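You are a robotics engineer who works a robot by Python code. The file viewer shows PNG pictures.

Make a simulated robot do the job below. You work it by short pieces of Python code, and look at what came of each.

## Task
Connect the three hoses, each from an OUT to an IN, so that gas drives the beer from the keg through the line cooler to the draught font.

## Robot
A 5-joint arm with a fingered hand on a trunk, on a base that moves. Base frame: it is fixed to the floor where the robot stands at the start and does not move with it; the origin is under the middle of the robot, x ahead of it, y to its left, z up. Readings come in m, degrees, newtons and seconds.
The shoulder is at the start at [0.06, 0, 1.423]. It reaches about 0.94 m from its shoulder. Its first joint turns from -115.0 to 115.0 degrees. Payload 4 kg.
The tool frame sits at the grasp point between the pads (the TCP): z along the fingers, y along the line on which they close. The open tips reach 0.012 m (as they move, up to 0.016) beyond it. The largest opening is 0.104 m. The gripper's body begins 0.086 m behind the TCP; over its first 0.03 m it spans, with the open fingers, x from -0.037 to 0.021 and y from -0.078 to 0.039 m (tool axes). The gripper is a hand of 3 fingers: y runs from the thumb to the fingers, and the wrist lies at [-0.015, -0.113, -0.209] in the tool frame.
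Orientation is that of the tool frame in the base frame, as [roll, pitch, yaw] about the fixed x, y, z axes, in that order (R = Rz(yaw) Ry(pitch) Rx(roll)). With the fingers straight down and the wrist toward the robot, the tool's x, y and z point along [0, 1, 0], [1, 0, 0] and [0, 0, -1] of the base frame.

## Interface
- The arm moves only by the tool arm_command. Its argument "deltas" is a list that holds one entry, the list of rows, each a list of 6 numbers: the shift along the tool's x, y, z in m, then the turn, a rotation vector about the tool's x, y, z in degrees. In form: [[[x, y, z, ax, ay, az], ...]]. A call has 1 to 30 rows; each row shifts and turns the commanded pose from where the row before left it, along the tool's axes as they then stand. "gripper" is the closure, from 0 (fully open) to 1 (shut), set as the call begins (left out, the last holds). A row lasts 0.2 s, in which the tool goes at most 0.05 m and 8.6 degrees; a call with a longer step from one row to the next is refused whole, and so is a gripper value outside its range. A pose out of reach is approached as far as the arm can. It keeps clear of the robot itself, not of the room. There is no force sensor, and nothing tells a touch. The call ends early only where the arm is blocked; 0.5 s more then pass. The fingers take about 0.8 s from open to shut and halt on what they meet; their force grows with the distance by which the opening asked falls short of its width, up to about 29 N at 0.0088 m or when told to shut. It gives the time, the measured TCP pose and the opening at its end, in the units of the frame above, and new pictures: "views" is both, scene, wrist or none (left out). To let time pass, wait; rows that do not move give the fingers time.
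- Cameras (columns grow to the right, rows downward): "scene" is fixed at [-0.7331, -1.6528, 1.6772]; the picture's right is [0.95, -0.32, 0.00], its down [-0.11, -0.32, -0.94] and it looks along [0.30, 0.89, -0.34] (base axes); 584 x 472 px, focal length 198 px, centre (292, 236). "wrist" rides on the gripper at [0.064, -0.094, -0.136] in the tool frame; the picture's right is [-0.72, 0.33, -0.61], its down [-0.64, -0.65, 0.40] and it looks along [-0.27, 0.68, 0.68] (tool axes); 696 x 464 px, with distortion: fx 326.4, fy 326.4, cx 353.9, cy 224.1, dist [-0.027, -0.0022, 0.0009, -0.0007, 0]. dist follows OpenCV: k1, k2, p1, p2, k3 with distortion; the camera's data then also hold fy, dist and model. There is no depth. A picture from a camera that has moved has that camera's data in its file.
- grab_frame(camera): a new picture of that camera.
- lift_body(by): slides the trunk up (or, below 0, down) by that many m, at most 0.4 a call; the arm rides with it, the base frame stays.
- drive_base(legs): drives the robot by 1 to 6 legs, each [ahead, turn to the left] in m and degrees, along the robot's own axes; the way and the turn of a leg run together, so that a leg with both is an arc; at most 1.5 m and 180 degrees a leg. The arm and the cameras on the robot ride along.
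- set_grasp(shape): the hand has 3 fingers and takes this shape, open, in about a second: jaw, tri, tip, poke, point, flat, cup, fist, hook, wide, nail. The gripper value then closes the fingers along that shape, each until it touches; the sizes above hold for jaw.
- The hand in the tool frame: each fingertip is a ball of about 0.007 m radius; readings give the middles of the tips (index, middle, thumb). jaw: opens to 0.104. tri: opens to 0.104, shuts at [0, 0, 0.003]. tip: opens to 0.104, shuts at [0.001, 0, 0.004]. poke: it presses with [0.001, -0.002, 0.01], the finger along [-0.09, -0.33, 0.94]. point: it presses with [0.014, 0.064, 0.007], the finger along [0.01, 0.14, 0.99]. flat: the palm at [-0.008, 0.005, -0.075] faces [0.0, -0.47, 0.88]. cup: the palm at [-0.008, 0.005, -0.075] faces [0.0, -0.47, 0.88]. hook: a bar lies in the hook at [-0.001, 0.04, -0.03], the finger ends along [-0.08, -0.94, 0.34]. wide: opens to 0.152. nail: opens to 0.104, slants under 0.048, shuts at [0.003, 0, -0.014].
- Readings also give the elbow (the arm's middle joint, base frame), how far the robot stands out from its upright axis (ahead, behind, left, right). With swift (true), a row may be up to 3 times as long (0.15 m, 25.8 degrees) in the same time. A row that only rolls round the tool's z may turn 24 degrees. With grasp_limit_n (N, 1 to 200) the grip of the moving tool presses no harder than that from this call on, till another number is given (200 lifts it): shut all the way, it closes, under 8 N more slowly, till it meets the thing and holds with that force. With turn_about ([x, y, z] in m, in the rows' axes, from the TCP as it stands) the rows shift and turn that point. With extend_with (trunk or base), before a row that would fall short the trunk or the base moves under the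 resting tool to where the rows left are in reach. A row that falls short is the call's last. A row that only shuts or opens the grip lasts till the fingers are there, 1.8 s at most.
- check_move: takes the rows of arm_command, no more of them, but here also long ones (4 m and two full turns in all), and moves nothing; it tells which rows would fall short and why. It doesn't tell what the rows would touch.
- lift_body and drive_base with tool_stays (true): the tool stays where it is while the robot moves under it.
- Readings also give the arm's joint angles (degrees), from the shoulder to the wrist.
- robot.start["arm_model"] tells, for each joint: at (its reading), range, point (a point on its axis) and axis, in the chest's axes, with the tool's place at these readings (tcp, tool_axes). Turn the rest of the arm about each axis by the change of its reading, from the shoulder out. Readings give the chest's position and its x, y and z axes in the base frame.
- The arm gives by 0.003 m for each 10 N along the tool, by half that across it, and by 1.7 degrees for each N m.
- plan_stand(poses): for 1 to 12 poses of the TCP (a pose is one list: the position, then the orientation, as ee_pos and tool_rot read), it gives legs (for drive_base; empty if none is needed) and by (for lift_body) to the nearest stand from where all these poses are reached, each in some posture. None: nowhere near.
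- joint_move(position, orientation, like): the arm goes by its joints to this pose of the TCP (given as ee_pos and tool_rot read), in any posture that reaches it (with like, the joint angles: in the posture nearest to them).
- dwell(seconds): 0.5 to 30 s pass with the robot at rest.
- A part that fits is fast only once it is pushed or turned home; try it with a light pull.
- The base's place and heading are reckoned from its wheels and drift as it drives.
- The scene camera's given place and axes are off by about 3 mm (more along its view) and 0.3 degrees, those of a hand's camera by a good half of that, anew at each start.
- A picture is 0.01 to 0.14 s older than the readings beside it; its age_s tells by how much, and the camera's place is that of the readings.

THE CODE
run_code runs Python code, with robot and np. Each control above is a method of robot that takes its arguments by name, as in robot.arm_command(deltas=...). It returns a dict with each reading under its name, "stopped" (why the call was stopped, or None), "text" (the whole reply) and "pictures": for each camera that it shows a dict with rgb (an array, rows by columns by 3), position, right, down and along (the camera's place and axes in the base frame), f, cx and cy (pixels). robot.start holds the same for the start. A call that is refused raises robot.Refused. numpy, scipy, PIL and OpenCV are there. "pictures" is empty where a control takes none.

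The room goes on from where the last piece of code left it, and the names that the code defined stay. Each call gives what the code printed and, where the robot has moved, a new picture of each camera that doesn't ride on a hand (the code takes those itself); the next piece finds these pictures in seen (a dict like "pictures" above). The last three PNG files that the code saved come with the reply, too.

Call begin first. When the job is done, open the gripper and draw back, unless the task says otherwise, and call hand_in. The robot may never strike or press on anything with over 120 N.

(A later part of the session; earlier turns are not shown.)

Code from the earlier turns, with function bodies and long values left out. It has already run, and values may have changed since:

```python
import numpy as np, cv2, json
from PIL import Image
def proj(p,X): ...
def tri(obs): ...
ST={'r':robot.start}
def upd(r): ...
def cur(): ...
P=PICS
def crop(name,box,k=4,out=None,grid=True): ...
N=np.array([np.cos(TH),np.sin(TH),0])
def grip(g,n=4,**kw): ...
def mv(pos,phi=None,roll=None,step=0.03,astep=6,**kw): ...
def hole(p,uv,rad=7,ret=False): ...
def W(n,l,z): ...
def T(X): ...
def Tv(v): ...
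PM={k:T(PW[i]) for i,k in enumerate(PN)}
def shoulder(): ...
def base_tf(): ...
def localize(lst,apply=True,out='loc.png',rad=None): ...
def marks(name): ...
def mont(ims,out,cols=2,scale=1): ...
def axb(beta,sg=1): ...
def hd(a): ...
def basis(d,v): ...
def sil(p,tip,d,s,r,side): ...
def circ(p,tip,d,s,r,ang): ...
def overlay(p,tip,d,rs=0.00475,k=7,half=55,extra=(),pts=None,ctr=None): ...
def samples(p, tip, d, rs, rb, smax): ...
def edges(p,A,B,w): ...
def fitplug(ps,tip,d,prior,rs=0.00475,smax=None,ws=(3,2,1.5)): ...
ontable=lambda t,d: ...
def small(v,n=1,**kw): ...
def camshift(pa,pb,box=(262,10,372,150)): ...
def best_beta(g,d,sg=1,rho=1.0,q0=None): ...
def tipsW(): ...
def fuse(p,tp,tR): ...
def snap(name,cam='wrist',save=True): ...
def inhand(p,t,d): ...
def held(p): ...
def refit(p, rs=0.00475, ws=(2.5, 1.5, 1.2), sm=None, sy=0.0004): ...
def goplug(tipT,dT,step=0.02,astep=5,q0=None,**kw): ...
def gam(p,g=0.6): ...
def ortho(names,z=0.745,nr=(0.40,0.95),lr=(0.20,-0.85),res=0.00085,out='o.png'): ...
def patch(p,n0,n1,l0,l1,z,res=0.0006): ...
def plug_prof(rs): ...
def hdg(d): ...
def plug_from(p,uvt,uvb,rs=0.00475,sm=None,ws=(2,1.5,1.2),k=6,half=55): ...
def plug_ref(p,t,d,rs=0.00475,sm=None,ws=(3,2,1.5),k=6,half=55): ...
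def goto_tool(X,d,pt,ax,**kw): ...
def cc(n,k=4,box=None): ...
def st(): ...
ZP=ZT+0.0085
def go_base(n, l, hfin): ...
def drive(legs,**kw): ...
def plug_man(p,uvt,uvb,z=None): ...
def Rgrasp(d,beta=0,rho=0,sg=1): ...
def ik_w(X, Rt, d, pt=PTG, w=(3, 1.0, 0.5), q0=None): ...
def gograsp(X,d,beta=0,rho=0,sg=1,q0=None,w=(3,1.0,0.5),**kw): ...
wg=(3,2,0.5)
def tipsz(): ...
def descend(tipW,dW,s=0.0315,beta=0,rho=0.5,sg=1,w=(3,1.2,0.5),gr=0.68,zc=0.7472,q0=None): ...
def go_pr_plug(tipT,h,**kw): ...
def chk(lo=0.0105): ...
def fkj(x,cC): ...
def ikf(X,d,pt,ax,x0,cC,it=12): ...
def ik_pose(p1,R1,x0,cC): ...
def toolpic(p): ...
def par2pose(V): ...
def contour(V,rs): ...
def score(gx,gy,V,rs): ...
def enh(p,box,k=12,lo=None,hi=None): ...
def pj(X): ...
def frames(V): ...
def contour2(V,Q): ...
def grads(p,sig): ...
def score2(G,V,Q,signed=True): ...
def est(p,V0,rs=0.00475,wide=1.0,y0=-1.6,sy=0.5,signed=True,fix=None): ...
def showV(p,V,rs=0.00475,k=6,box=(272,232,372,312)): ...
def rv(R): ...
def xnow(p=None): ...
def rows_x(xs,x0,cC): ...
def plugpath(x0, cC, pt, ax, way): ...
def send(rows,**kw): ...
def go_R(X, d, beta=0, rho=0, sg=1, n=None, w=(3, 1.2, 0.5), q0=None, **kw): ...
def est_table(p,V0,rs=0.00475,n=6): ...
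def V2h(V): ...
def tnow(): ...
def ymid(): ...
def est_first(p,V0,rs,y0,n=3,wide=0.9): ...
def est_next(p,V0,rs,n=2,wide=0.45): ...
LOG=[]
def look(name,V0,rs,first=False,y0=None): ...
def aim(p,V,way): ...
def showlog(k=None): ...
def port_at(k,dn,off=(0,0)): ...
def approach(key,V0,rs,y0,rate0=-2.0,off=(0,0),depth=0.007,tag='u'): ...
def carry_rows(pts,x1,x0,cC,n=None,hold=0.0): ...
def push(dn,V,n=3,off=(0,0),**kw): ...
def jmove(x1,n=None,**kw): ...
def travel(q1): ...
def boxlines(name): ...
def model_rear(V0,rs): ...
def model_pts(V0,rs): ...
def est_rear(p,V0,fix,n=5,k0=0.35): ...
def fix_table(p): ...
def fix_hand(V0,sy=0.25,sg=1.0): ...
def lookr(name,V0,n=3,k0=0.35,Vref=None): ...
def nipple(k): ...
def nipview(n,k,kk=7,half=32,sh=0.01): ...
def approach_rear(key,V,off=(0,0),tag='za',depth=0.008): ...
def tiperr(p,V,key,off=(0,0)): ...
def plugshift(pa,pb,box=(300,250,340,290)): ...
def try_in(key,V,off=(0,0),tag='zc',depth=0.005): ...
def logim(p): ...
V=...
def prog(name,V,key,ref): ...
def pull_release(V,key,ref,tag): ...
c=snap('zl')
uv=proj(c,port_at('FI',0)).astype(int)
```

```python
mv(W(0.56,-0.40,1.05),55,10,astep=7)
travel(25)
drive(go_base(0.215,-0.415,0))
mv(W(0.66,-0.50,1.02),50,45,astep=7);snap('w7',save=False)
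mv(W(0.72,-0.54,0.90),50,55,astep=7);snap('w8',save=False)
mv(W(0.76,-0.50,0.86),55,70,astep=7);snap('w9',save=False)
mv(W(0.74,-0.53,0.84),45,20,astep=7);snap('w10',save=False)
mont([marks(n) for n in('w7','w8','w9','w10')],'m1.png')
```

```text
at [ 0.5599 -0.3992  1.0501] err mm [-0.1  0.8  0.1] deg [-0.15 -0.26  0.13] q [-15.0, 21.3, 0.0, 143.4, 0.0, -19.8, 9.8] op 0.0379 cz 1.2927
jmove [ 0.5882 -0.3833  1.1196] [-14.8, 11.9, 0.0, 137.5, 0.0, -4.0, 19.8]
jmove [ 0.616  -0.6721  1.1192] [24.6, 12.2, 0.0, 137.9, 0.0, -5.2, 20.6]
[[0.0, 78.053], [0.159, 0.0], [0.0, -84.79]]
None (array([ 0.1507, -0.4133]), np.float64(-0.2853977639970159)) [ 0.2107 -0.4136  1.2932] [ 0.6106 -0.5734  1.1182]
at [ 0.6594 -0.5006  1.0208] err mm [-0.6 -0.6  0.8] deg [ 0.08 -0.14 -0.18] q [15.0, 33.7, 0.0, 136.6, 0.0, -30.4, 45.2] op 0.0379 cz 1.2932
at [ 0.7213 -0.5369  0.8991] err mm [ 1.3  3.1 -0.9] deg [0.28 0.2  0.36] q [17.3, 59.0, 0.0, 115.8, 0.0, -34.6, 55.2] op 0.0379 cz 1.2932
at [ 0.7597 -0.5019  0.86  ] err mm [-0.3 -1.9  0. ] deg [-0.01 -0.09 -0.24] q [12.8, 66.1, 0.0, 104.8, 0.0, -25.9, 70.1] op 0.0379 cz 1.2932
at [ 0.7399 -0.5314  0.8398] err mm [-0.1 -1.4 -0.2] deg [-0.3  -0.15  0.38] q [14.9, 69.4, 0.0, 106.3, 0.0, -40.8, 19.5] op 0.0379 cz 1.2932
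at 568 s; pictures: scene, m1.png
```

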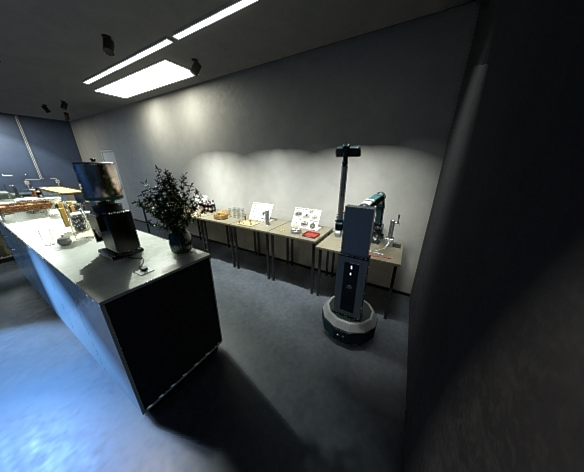

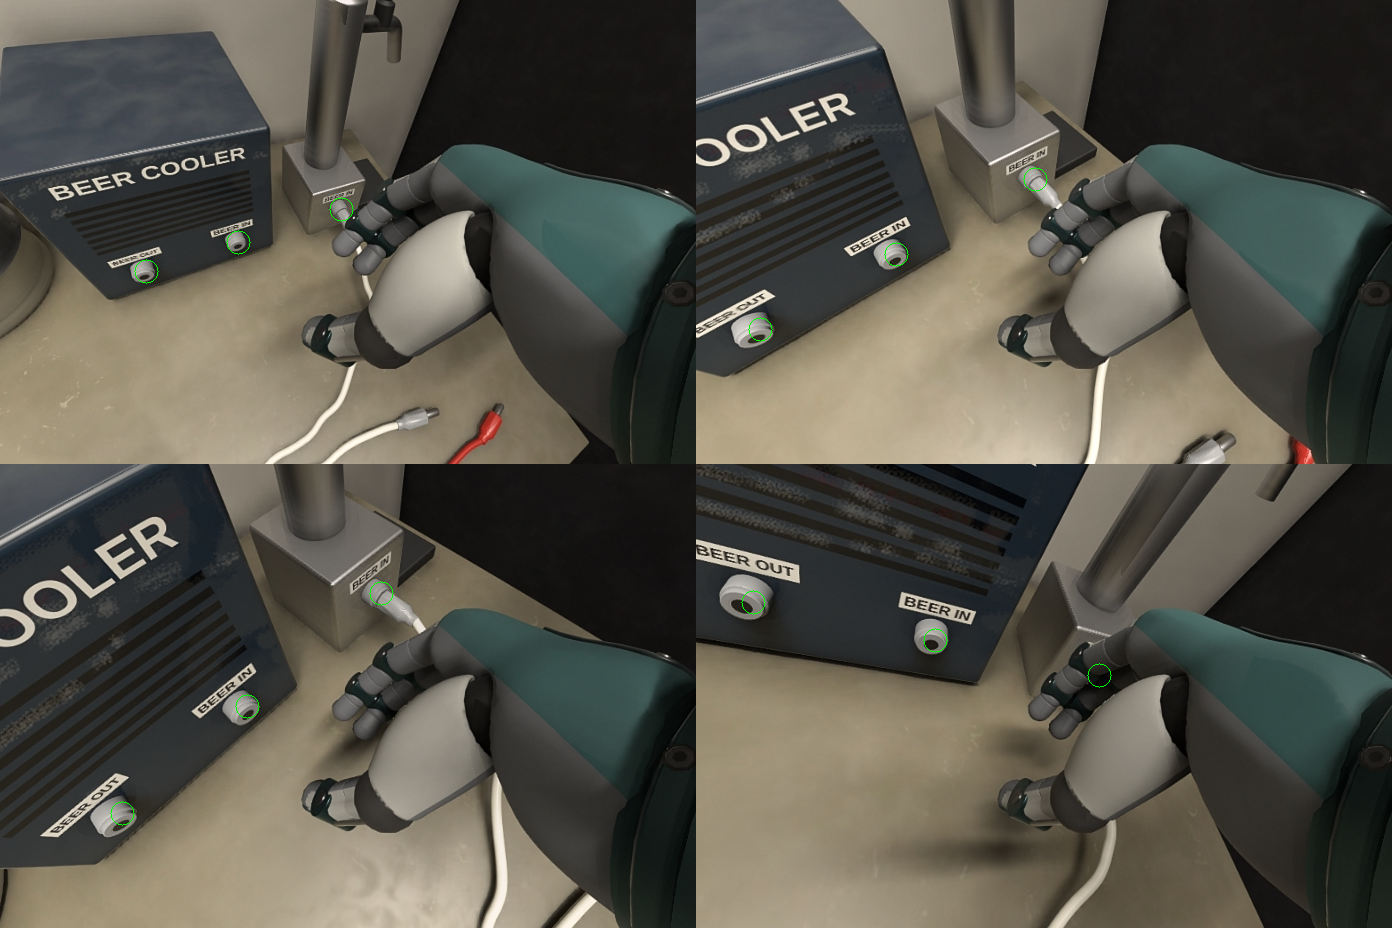

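```python
localize([('w7','CO',(145,276)),('w7','CI',(238,246)),('w8','CO',(61,337)),('w8','CI',(199,261)),('w9','CO',(122,358)),('w9','CI',(248,250)),('w10','CO',(46,142)),('w10','CI',(235,181))])
print(shoulder())
for k in('CI','CO'):
    X,r_=tri([(P[n],hole(P[n],proj(P[n],port_at(k,0)),rad=9 if n!='w7' else 6)) for n in('w7','w8','w9','w10')]);print(k,T(X),PM[k],r_)
mv(W(0.64,-0.60,0.87),55,10,astep=7,gripper=0.70)
gograsp(W(0.555,-0.675,0.80),hd(-112),8,0,sg=-1,w=wg,q0=[30,80,0,110,0,-45,-10],astep=7);p=snap('y4')
ortho(['y4'],z=ZP,nr=(0.49,0.65),lr=(-0.48,-0.73),res=0.00025)
```

```text
shift mm [-6.3051  3.9234  0.6169] deg 0.15461184732255848 sd [0.3884 0.2894 1.7709 0.2944] res [[-0.4, 0.1], [-0.6, 0.1], [0.6, 0.2], [0.4, 0.3], [0.6, -0.3], [0.3, -0.1], [-0.1, -0.0], [-0.2, -0.1]] chi 4.20272537118967
[ 0.2167 -0.4156  1.2932]
CI [ 0.8498 -0.4849  0.802 ] [ 0.85   -0.4848  0.801 ] [[-0.5, 0.1], [0.5, 0.1], [0.4, -0.2], [0.1, -0.3]]
CO [ 0.8496 -0.3754  0.8023] [ 0.85   -0.3752  0.8008] [[-0.3, 0.0], [0.4, 0.1], [0.5, -0.2], [-0.0, -0.5]]
at [ 0.6392 -0.5988  0.871 ] err mm [-0.8  1.2  1. ] deg [ 0.12 -0.34  0.  ] q [25.6, 58.9, 0.0, 120.6, 0.0, -34.7, 10.3] op 0.0321 cz 1.2932
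ori err (rho,beta,yaw) [-0.  -0.5 -5.2] at [ 0.5544 -0.6736  0.8031] err mm [-0.8  1.  -0.4] deg [0.35 0.12 0.11] q [37.7, 70.7, 0.0, 118.7, 0.0, -46.9, -13.8] op 0.0321 cz 1.2932
at 571 s; pictures: scene, loc.png, y4.png, o.png
```

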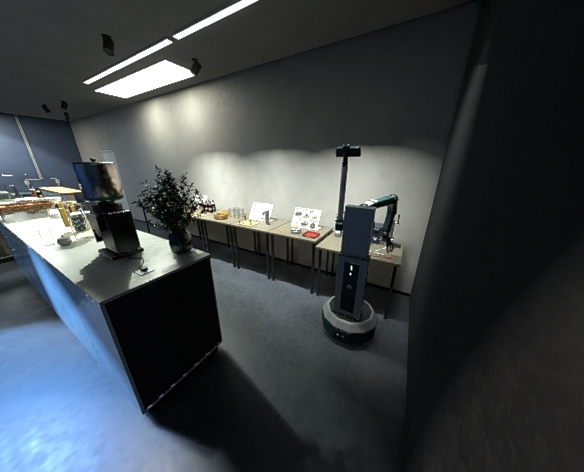

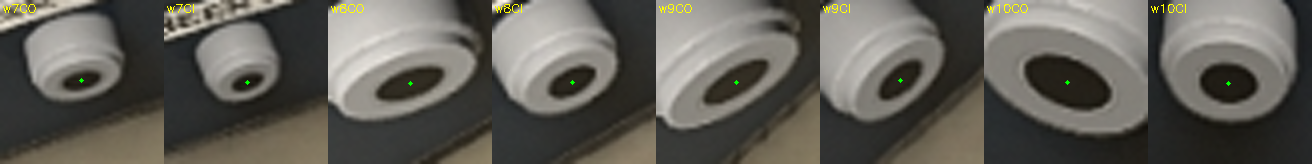

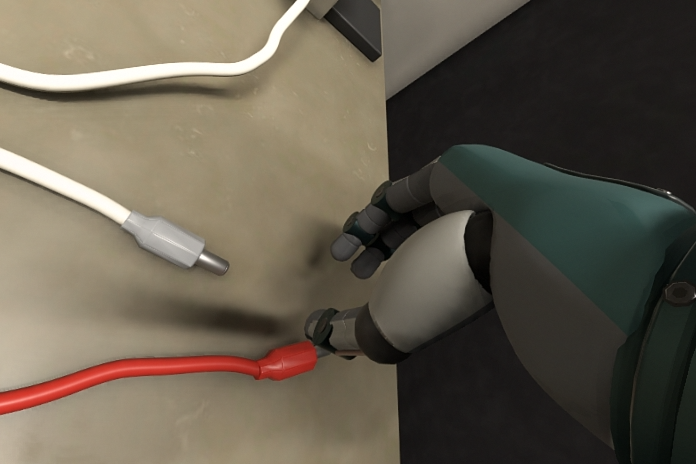

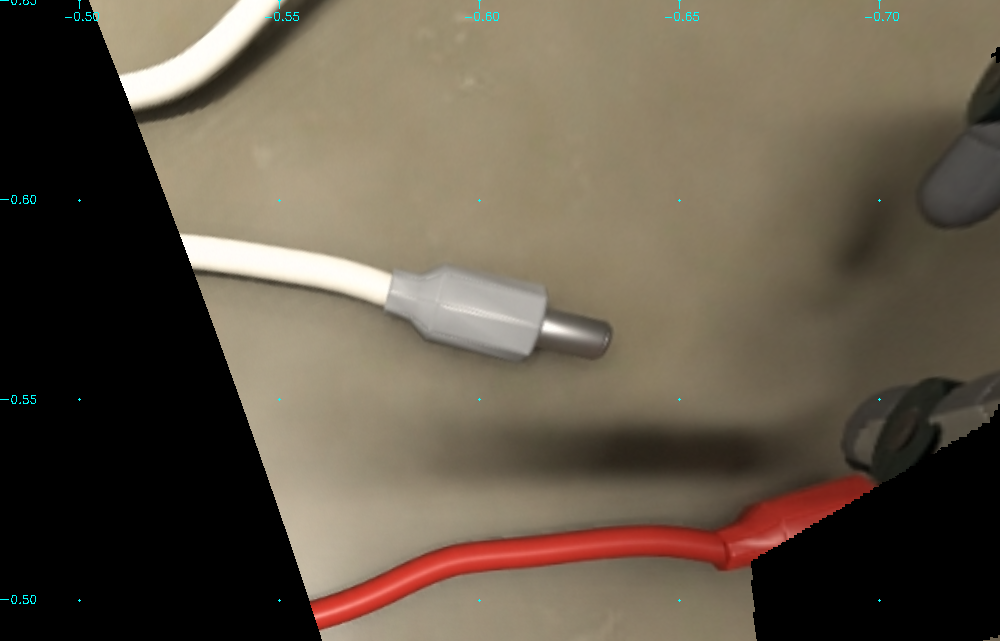

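```python
PM['CI'][2]=0.8013;PM['CO'][2]=0.8012
tipW=W(0.5643,-0.6323,ZP);dW=hd(-104)
descend(tipW,dW,s=0.0322,beta=12,rho=0,sg=-1,w=(3,1.5,0.5),zc=0.7497,gr=0.72)
p=snap('y5',save=False);i0=overlay(gam(p,.75),tipW,dW,k=6,half=55,ctr=(335,280))
if tipsz().max()<0.7545:
    r=grip(1.0,n=5,grasp_limit_n=7);st();print(tipsz(),ymid())
    r=grip(1.0,n=3,grasp_limit_n=13);st();print(tipsz(),ymid())
    p=snap('y6',save=False)
    for i in range(2):
        V,s=est_rear(p,[0,ymid(),4,168,0,0],fix_table(p));print(np.round(V,1),s,V2h(V))
    mont([i0,showV(p,V,k=6,box=(280,225,390,335))],'m1.png')
else: Image.fromarray(i0).save('m1.png')
```

```text
ori err (rho,beta,yaw) [0.  0.2 1.4] at [ 0.5711 -0.6031  0.7852] err mm [-1.1 -2.7  1.8] deg [-0.1   0.04  0.12] q [27.6, 74.7, 0.0, 119.8, 0.0, -53.1, -19.4] op 0.0298 cz 1.2932
ori err (rho,beta,yaw) [0.  0.2 1.4] at [ 0.5743 -0.5997  0.7585] err mm [ 2.   0.7 -0.9] deg [ 0.09 -0.    0.17] q [27.1, 79.3, 0.0, 115.6, 0.0, -53.4, -19.0] op 0.0298 cz 1.2932
[0.7526 0.7565 0.7559]
ori err (rho,beta,yaw) [0.  0.2 1.4] at [ 0.5722 -0.6007  0.7548] err mm [ 0.  -0.3  1.7] deg [ 0.17 -0.12 -0.26] q [27.4, 80.1, 0.0, 115.1, 0.0, -53.7, -18.8] op 0.0299 cz 1.2932
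[0.749  0.7528 0.7521]
along [0.0403 0.0226 0.0321] across [-0.0209 -0.0215  0.022 ]
t 575.6 op 0.0136 [[0.0078, 0.0142, 0.0043], [-0.0095, 0.0122, 0.0032], [0.0013, -0.0157, 0.0027]]
[0.749  0.7536 0.7519] -1.2499999999999993
t 576.2 op 0.0135 [[0.0095, 0.0129, 0.0029], [-0.0095, 0.0122, 0.0032], [0.0013, -0.0157, 0.0027]]
[0.7499 0.7535 0.7518] -1.574999999999999
[  1.4  -1.2   4.3 168.4  -4.4   2.7] 23.362986695330306 (array([-0.0294, -0.0036,  0.0106]), array([-0.9766, -0.0772,  0.2006]))
[  1.3  -1.1   4.3 168.5  -4.2   1.1] 22.742273740832125 (array([-0.0295, -0.0034,  0.0105]), array([-0.9774, -0.073 ,  0.1982]))
at 576 s; pictures: scene, m1.png
```

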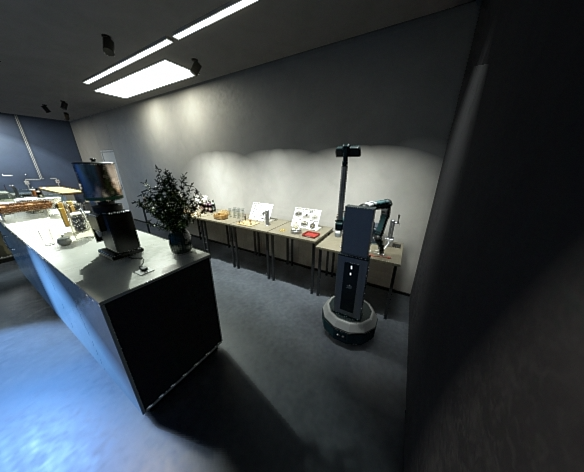

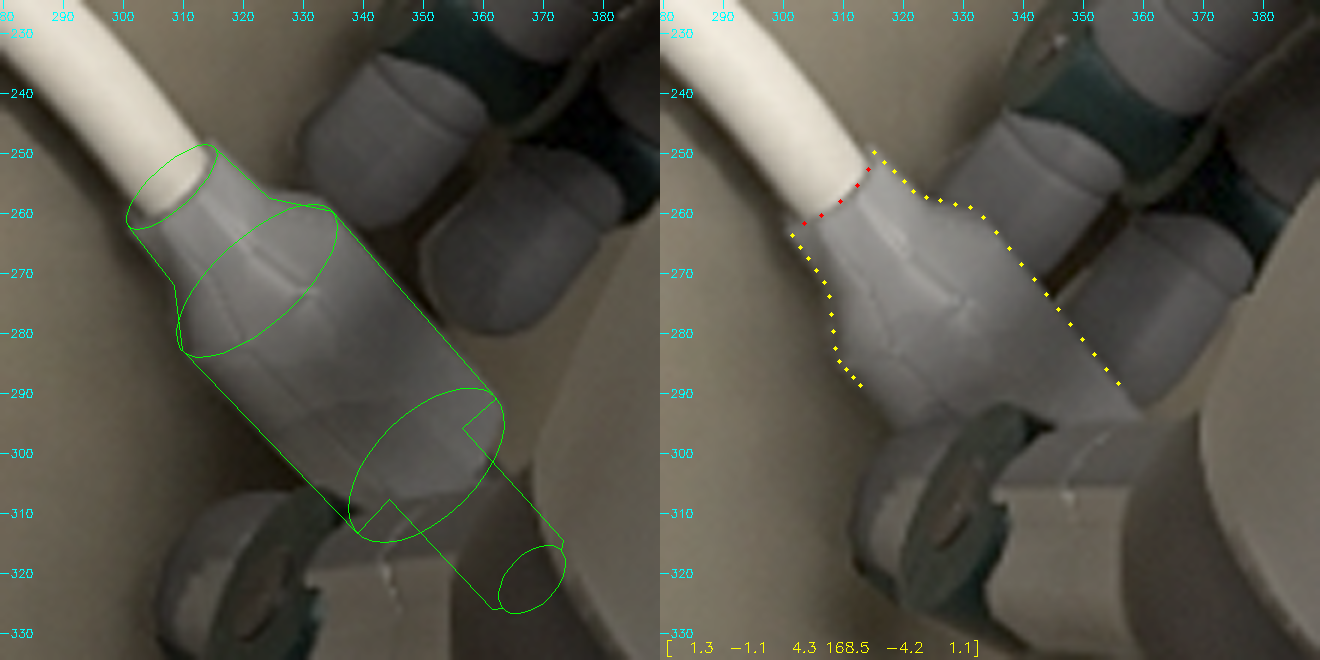

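```python
grip(0.75,n=3)
v=-Tv(dW)*0.0027;small((v[0],v[1],-0.0007))
r=grip(1.0,n=5,grasp_limit_n=7)
r=grip(1.0,n=3,grasp_limit_n=13);st();print(tipsz(),ymid())
p=snap('y7',save=False)
for i in range(3):
    V,s=est_rear(p,[-1,ymid(),4,168,-3,0],fix_table(p));print(np.round(V,1),s,V2h(V))
Image.fromarray(showV(p,V,k=10,box=(280,235,380,315))).save('m1.png')
```

```text
t 580.5 op 0.0114 [[0.0082, 0.0146, 0.0036], [-0.0085, 0.014, 0.0037], [-0.0005, -0.0132, 0.0026]]
[0.7485 0.7517 0.7511] 0.5500000000000002
[  0.2  -0.5   3.5 168.8  -1.5  -1.6] 22.081474936848405 (array([-0.0307, -0.0013,  0.0096]), array([-0.9805, -0.0263,  0.1945]))
[  0.3  -0.7   3.5 168.9  -2.1   0.6] 22.119765991127053 (array([-0.0306, -0.0018,  0.0096]), array([-0.9807, -0.0364,  0.1923]))
[  0.5  -0.6   3.5 168.6  -1.4   1.9] 23.012625562683567 (array([-0.0304, -0.0014,  0.0097]), array([-0.98  , -0.0251,  0.1972]))
at 581 s; pictures: scene, m1.png
```

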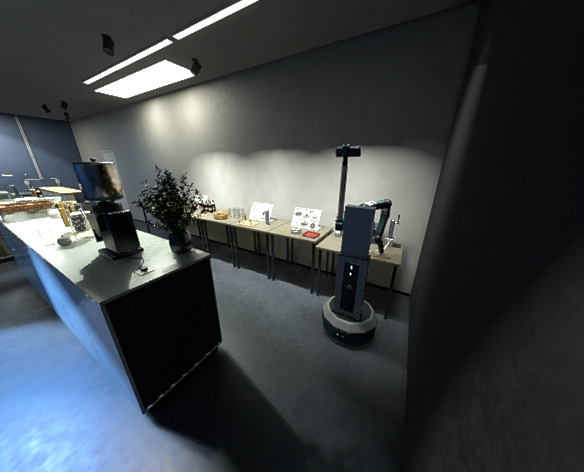

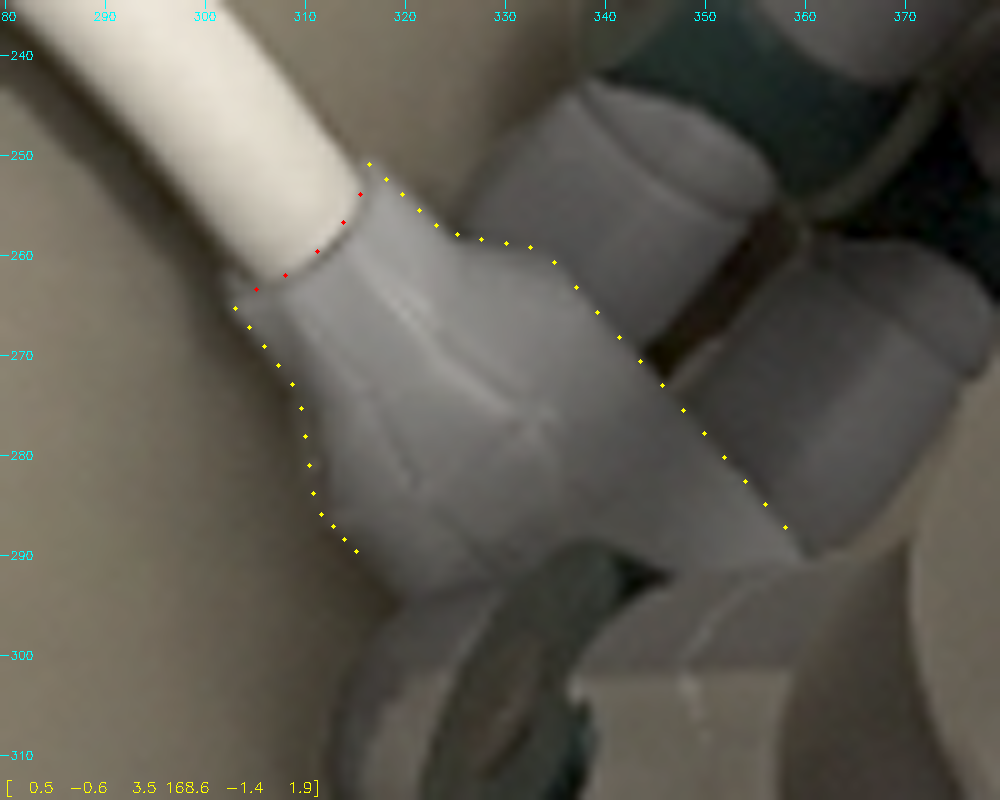

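```python
VG=np.array([-0.2,0.0,3.5,168.7,-1.5,0.]);LOG.clear()
small((0,0,0.055),3);p,V,s=lookr('z4',VG,n=1,k0=0.2)
r=upd(robot.lift_body(by=-0.09,tool_stays=True));print(T(cur()[0]),r['stopped'],r['joint angles'])
x0,cC=xnow();x1,e=ikf(port_at('CI',-0.025),N,*V2h(VG),[8,80,60,35,-100],cC);print(x1,e)
send(carry_rows([W(0.70,-0.53,0.812)],x1,x0,cC));st()
p,V,s=lookr('z5',V,k0=0.25)
Image.fromarray(marks('z5')).save('m1.png')
mont([crop(logim(P[n]),(295,238,385,318),8) for n in('y7','z5')],'m2.png')
mont([showV(p,V,k=7,box=(280,235,380,315)),cv2.resize(nipview('z5','CI',kk=7,half=40),(700,560))],'m3.png')
```

```text
z4 t 581.0 V [  0.2  -0.2   4.4 168.7  -1.4   4.5] s 27 tip [ 0.5644 -0.6301  0.7568] dir [-0.246 -0.969  0.001] op 0.0114
[ 0.5721 -0.5973  0.7631] None [27.1, 75.0, 0.0, 119.8, 0.0, -53.4, -18.5]
[   2.5017   75.6762   72.7922   23.4342 -100.9493] 9.02575177593624e-08
t 586.8 op 0.0113 [[0.0082, 0.0146, 0.0036], [-0.0085, 0.014, 0.0037], [-0.0005, -0.0132, 0.0026]]
z5 t 586.8 V [ -0.4  -0.1   4.  170.1  -1.9  -1.7] s 22 tip [ 0.8254 -0.486   0.8027] dir [1.    0.007 0.02 ] op 0.0113
at 587 s; pictures: scene, m1.png, m2.png, m3.png
```

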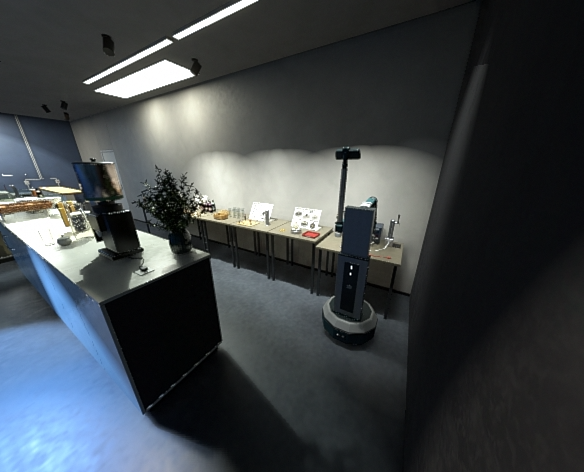

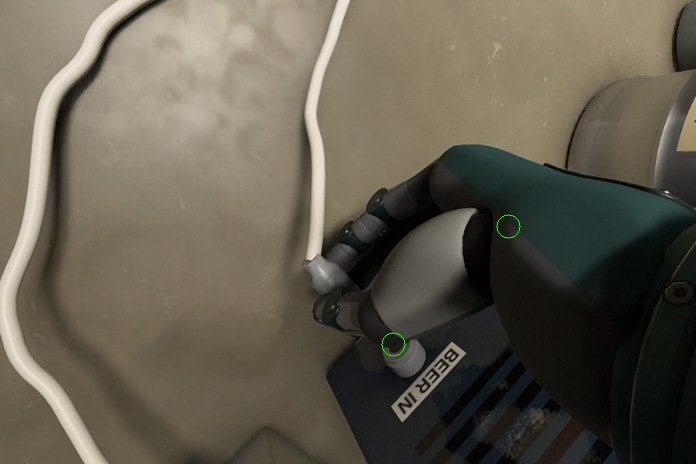

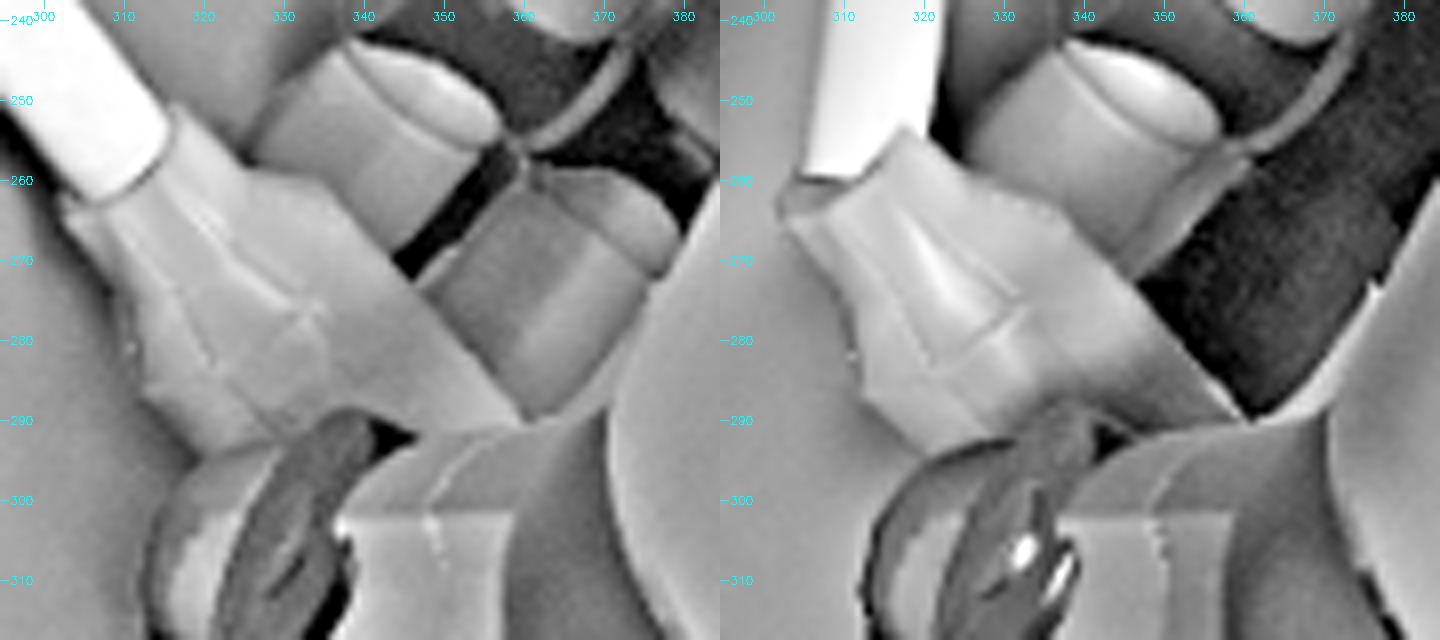

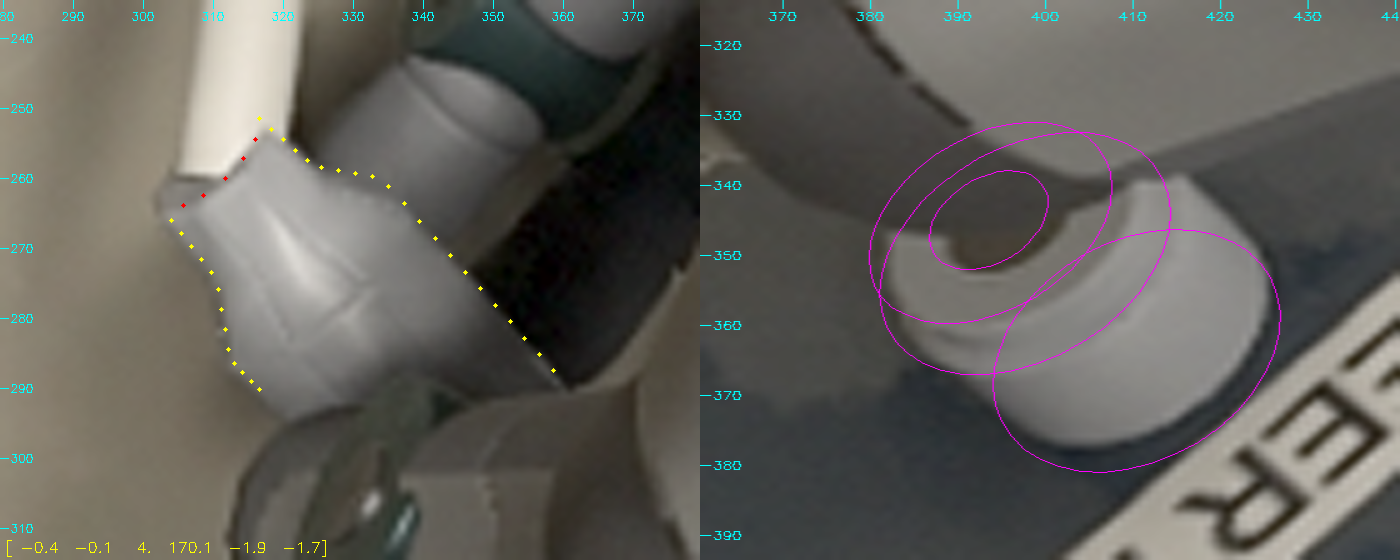

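```python
print(r['text']);print(ST['r']['text'])
print(robot.check_move(deltas=[[[0,0,0,0,0,0]]])['text'])
```

```text
t: 583.4
ee_pos: [0.8341, -0.0749, 0.7631]
tool_rot: [179.8, 11.5, 120.1]
opening: 0.0113
shape: tri
fingertips: [[0.0082, 0.0146, 0.0036], [-0.0085, 0.014, 0.0037], [-0.0005, -0.0132, 0.0026]]
joint angles: [27.1, 75.0, 0.0, 119.8, 0.0, -53.4, -18.5]
elbow: [0.7764, -0.0968, 1.3229]
out of reach, approached as far as the arm can: row 1
trunk travel left (down, up): [-0.785, 0.205]
robot x, y, heading: [0.4075, -0.223, 42.6]
stands out: [0.47, 0.286, 0.326, 0.326]
chest position: [0.4046, -0.2261, 1.2731]
chest axes: [[0.7366, 0.6763, 0.0], [-0.6763, 0.7366, -0.0002], [-0.0001, 0.0002, 1.0]]
t: 586.8
ee_pos: [0.9184, 0.1584, 0.8053]
tool_rot: [-141.4, 7.8, -129.0]
opening: 0.0113
shape: tri
fingertips: [[0.0082, 0.0146, 0.0036], [-0.0085, 0.014, 0.0037], [-0.0005, -0.0132, 0.0026]]
joint angles: [2.6, 75.4, 0.0, 73.0, 0.0, 23.8, -100.9]
elbow: [0.709, 0.0329, 1.3212]
joints allow a turn about the tool's z of: [0.0, 0.0]
trunk travel left (down, up): [-0.785, 0.205]
robot x, y, heading: [0.4075, -0.223, 42.6]
stands out: [0.666, 0.286, 0.326, 0.326]
chest position: [0.4052, -0.2255, 1.2715]
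chest axes: [[0.7366, 0.6763, -0.0001], [-0.6763, 0.7366, -0.0001], [0.0001, 0.0002, 1.0]]
every row is in reach
fingertips at the last pose, as now bent (base frame): [[0.908, 0.159, 0.791], [0.919, 0.172, 0.794], [0.928, 0.15, 0.81]]
at 587 s; pictures: scene
```

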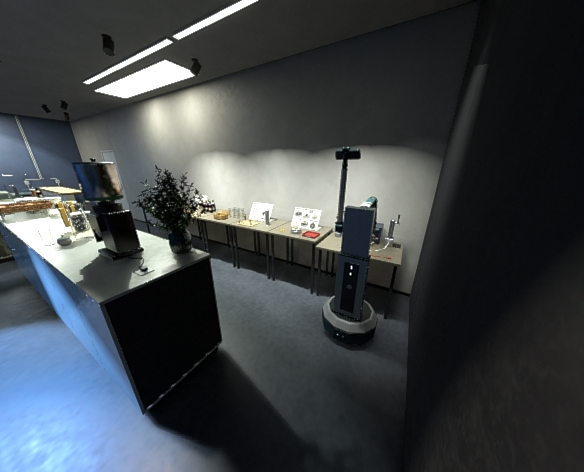

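```python
def upd(r):
    if 'ee_pos' in r: ST['r']=r
    ST['short']='out of reach' in r.get('text','')
    if ST['short']: print('!! SHORT:',[l for l in r['text'].split('\n') if 'out of reach' in l])
    return r
V=np.array([-0.4,-0.1,3.9,169.8,-1.7,0.])
try_in('CI',V,off=(0.0002,0.0),tag='zm',depth=0.0045)
```

```text
start [-24.6  -1.5   1.4]
at -7 [-6.4 -0.2  0.1]
at -3 [-2.4  0.9 -1.1]
end [ 3.4 -0.5 -1. ] plug shift px [-1.25  1.  ] since start [-0.5  0. ]
t 589.2 op 0.0106 [[0.0082, 0.0146, 0.0036], [-0.0071, 0.0142, 0.0034], [-0.0005, -0.0132, 0.0026]]
at 589 s; pictures: scene, m1.png
```

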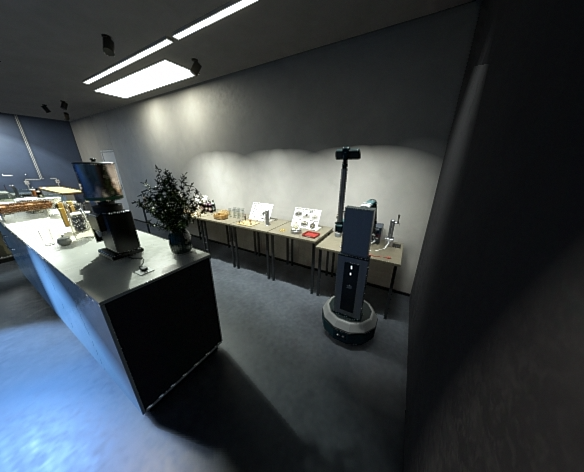

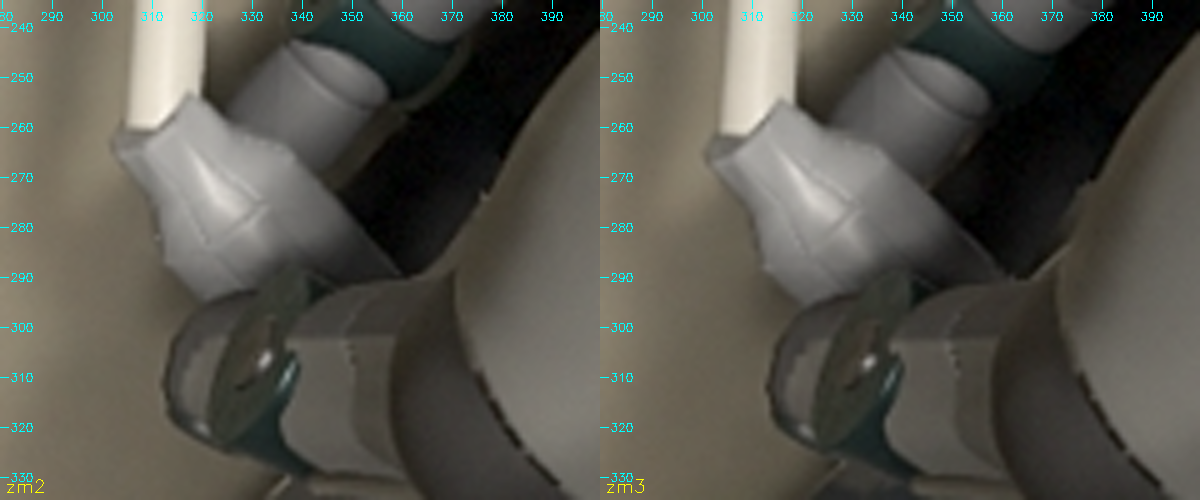

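```python
push(0.007,V,2,off=(0.0007,0.0008));prog('zn1',V,'CI','zm0')
push(0.009,V,2,gripper=1.0,grasp_limit_n=200);prog('zn2',V,'CI','zm0');st()
print('hand corner n',[np.round(T(cur()[0]+cur()[1]@np.array(c)),3) for c in[(-0.037,0.039,-0.086),(-0.037,-0.078,-0.086),(-0.028,0.02,-0.04)]])
mont([cc(n,k=5,box=(280,235,400,345)) for n in('zn1','zn2')],'m1.png')
```

```text
zn1 hand-based [ 9.9  1.9 -0.6] shift px [-2.   -0.75] depth ~8.9 op 0.0105
zn2 hand-based [15.   0.5  0.4] shift px [-2.75 -2.  ] depth ~13.2 op 0.0094
t 590.7 op 0.0094 [[0.0095, 0.0145, 0.0045], [-0.0071, 0.0142, 0.0034], [0.0005, -0.0124, 0.0028]]
hand corner n [array([ 0.853, -0.395,  0.852]), array([ 0.857, -0.487,  0.924]), array([ 0.853, -0.439,  0.827])]
at 591 s; pictures: scene, m1.png
```

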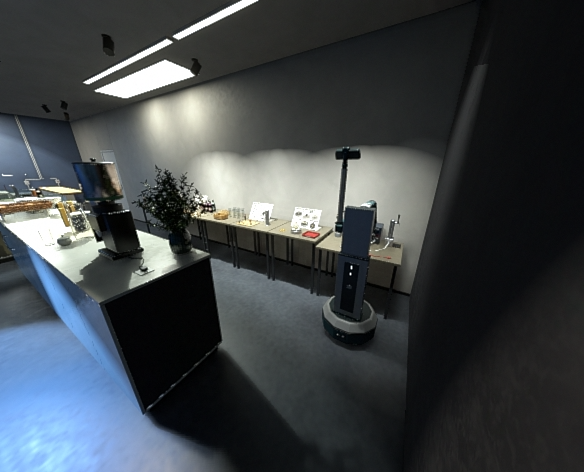

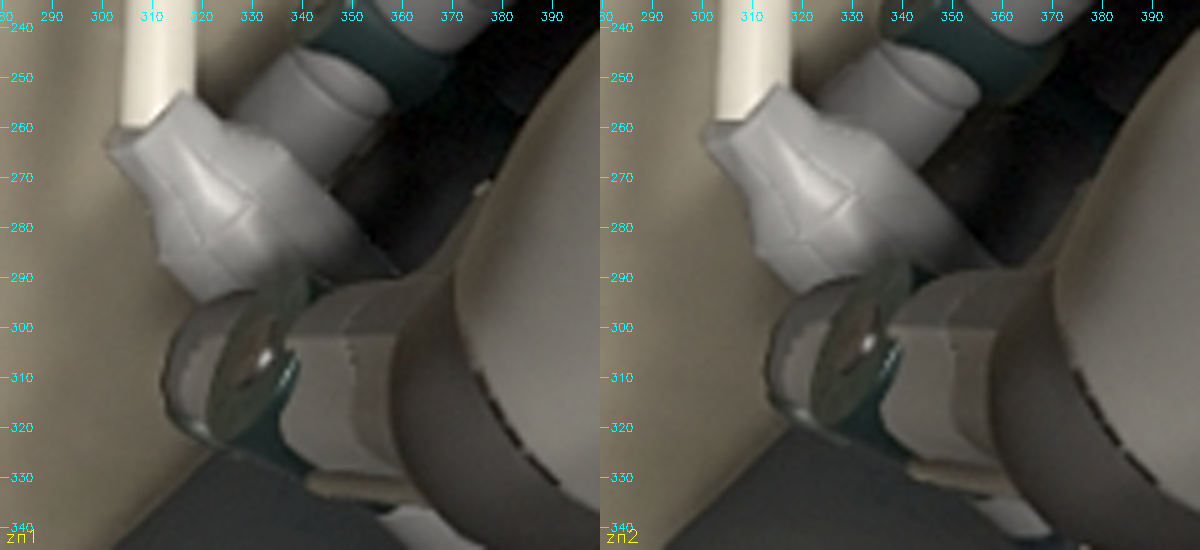

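```python
push(0.008,V,2); prog('zn3',V,'CI','zm0')
```

```text
zn3 hand-based [21.1  0.7 -0.6] shift px [-3.   -4.25] depth ~18.3 op 0.01
at 592 s; pictures: scene
```

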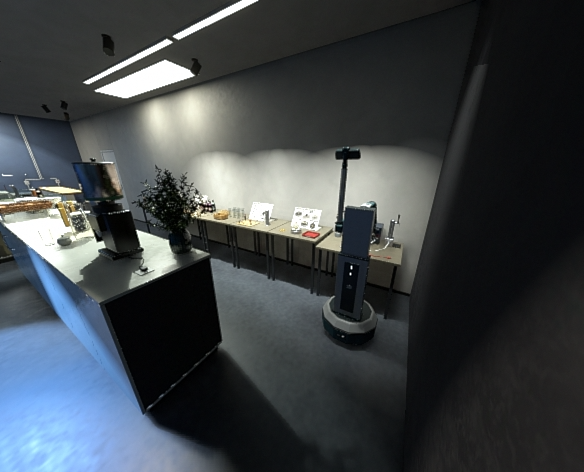

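```python
import inspect
p=snap('zn4',True)
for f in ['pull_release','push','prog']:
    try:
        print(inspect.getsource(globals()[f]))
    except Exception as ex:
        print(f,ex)
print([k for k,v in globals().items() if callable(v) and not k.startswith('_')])
```

```text
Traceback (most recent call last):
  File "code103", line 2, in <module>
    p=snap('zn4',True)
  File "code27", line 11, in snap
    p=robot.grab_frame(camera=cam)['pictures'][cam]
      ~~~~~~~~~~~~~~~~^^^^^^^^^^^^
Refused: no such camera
at 592 s; pictures: none, as the robot has not moved
```

```python
p=snap('zn4',save=True)
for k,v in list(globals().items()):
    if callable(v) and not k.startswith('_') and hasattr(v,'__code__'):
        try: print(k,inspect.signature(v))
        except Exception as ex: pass
```

```text
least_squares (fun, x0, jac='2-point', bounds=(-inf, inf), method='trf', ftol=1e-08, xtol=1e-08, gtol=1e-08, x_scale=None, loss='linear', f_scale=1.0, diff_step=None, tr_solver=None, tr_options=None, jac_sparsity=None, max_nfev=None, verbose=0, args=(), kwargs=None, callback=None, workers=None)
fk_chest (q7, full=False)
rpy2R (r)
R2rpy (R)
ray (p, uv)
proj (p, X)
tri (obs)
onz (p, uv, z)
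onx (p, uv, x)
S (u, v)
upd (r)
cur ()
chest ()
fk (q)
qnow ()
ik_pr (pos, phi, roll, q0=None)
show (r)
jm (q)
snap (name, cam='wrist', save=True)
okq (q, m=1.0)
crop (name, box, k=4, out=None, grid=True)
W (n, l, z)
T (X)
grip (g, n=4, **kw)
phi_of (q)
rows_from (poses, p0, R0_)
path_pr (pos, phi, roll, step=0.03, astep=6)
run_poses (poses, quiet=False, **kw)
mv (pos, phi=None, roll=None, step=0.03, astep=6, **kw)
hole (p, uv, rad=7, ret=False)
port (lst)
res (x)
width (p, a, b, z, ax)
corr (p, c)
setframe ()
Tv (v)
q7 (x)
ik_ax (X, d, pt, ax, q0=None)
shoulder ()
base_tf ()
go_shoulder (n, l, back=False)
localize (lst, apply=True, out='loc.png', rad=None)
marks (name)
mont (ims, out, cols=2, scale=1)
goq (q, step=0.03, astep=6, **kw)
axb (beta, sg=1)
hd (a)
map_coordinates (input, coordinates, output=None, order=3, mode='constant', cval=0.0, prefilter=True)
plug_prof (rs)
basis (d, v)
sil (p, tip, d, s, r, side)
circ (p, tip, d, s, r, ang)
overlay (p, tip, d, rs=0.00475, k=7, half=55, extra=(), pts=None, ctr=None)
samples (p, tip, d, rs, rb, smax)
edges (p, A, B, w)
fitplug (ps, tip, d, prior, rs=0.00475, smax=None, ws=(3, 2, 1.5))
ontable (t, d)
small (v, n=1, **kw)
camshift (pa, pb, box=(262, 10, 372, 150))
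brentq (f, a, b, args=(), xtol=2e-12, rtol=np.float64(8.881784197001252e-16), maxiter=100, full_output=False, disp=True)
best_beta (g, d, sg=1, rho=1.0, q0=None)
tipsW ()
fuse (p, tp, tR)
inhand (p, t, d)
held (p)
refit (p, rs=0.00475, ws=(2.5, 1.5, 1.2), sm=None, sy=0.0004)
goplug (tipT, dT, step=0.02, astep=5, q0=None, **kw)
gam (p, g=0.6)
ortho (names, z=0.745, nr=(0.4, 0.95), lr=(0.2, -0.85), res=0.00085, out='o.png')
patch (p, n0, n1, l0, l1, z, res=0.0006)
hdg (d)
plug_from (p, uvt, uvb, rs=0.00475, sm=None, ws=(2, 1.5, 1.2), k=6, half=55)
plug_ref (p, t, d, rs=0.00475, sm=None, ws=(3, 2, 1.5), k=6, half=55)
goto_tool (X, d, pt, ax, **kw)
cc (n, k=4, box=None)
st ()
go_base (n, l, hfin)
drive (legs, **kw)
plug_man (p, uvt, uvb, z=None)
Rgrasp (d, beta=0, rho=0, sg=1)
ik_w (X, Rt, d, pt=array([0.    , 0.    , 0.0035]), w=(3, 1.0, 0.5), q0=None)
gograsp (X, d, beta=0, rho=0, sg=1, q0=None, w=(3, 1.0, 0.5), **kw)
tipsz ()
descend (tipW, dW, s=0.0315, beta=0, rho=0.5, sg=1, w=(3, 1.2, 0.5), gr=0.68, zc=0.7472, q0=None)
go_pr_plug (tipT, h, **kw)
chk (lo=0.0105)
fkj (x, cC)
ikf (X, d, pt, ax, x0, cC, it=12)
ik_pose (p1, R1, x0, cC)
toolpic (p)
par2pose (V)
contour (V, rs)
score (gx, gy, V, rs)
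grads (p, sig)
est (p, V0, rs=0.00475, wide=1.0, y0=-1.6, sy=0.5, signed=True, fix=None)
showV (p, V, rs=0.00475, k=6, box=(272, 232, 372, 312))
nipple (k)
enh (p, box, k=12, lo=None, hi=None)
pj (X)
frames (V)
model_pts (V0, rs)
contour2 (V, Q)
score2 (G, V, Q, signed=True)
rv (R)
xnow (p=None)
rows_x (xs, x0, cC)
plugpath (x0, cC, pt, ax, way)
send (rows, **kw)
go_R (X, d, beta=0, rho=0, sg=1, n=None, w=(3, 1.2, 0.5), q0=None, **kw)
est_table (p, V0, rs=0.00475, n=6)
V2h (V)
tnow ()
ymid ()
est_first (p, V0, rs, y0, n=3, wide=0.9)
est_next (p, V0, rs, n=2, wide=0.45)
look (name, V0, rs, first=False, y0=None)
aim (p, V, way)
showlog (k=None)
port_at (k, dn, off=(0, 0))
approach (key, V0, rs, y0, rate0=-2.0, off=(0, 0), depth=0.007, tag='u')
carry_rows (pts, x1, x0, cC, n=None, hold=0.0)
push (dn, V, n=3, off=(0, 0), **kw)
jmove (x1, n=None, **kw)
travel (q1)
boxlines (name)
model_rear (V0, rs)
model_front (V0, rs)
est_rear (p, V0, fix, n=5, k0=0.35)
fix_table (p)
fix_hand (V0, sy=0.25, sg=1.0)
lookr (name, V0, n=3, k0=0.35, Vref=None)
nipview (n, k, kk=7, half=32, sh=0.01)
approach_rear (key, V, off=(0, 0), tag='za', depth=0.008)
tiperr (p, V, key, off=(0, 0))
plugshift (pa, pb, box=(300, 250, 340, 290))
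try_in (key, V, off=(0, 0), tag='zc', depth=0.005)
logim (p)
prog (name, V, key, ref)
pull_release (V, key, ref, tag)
at 592 s; pictures: zn4.png
```

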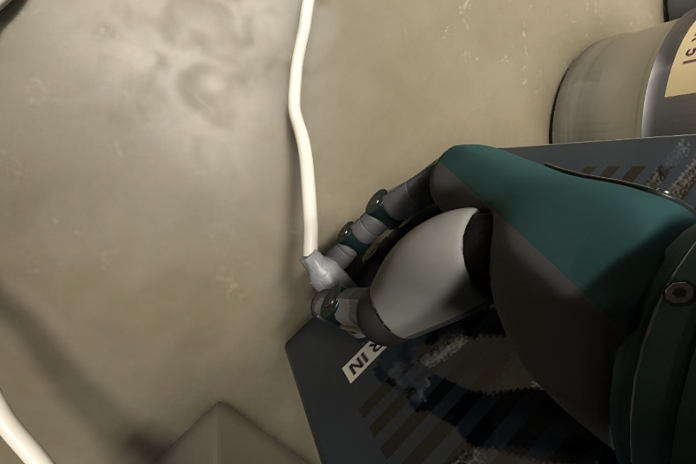

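```python
push(0.002,V,1); prog('zn5',V,'CI','zm0')
pull_release(V,'CI','zm0','zo'); st()
```

```text
zn5 hand-based [22.5  1.2 -1.1] shift px [-3. -5.] depth ~19.3 op 0.01
zoa hand-based [22.2  0.5  0.6] shift px [-3.25 -5.  ] depth ~19.0 op 0.0098
zob hand-based [20.5  0.3  0.9] shift px [-2.   -1.75] depth ~19.0 op 0.0099
at [ 0.8045 -0.4578  0.8363] err mm [-2.4  0.6  0.2] deg [ 0.03 -0.32  0.15] q [0.0, 72.3, 0.0, 72.8, 0.0, 27.6, -100.5] op 0.0373 cz 1.2734
t 596.4 op 0.0373 [[0.0097, 0.0263, 0.0045], [-0.009, 0.0261, 0.0034], [0.0006, -0.0275, 0.0039]]
at 596 s; pictures: scene
```

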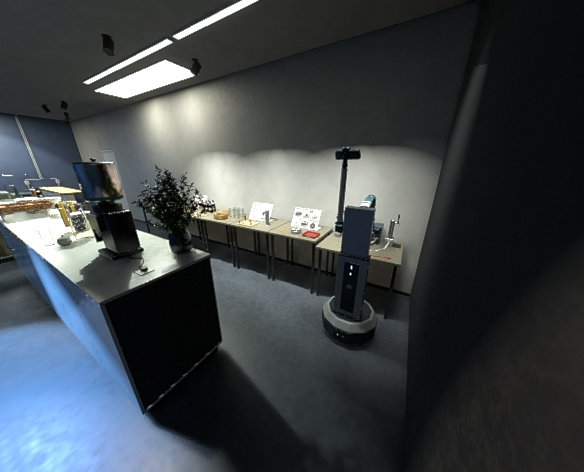

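```python
mv(W(0.74,-0.47,0.90),70,-60)
mv(W(0.70,-0.47,0.92),60,-10)
mv(W(0.72,-0.50,0.90),50,50)
p=snap('a1'); crop('a1',(200,60,500,260),4,out='c.png')
```

```text
at [ 0.7422 -0.4698  0.9012] err mm [2.2 0.2 1.2] deg [-0.07  0.09 -0.05] q [2.9, 54.4, 0.0, 101.2, 0.0, 4.5, -59.9] op 0.0373 cz 1.2734
at [ 0.7    -0.4703  0.9188] err mm [ 0.  -0.3 -1.2] deg [ 0.08  0.22 -0.26] q [7.1, 47.5, 0.0, 117.5, 0.0, -14.8, -9.9] op 0.0373 cz 1.2734
at [ 0.7201 -0.4991  0.9002] err mm [0.1 0.9 0.2] deg [-0.12 -0.08  0.04] q [13.1, 54.9, 0.0, 120.0, 0.0, -35.0, 49.8] op 0.0373 cz 1.2734
at 604 s; pictures: scene, a1.png, c.png
```

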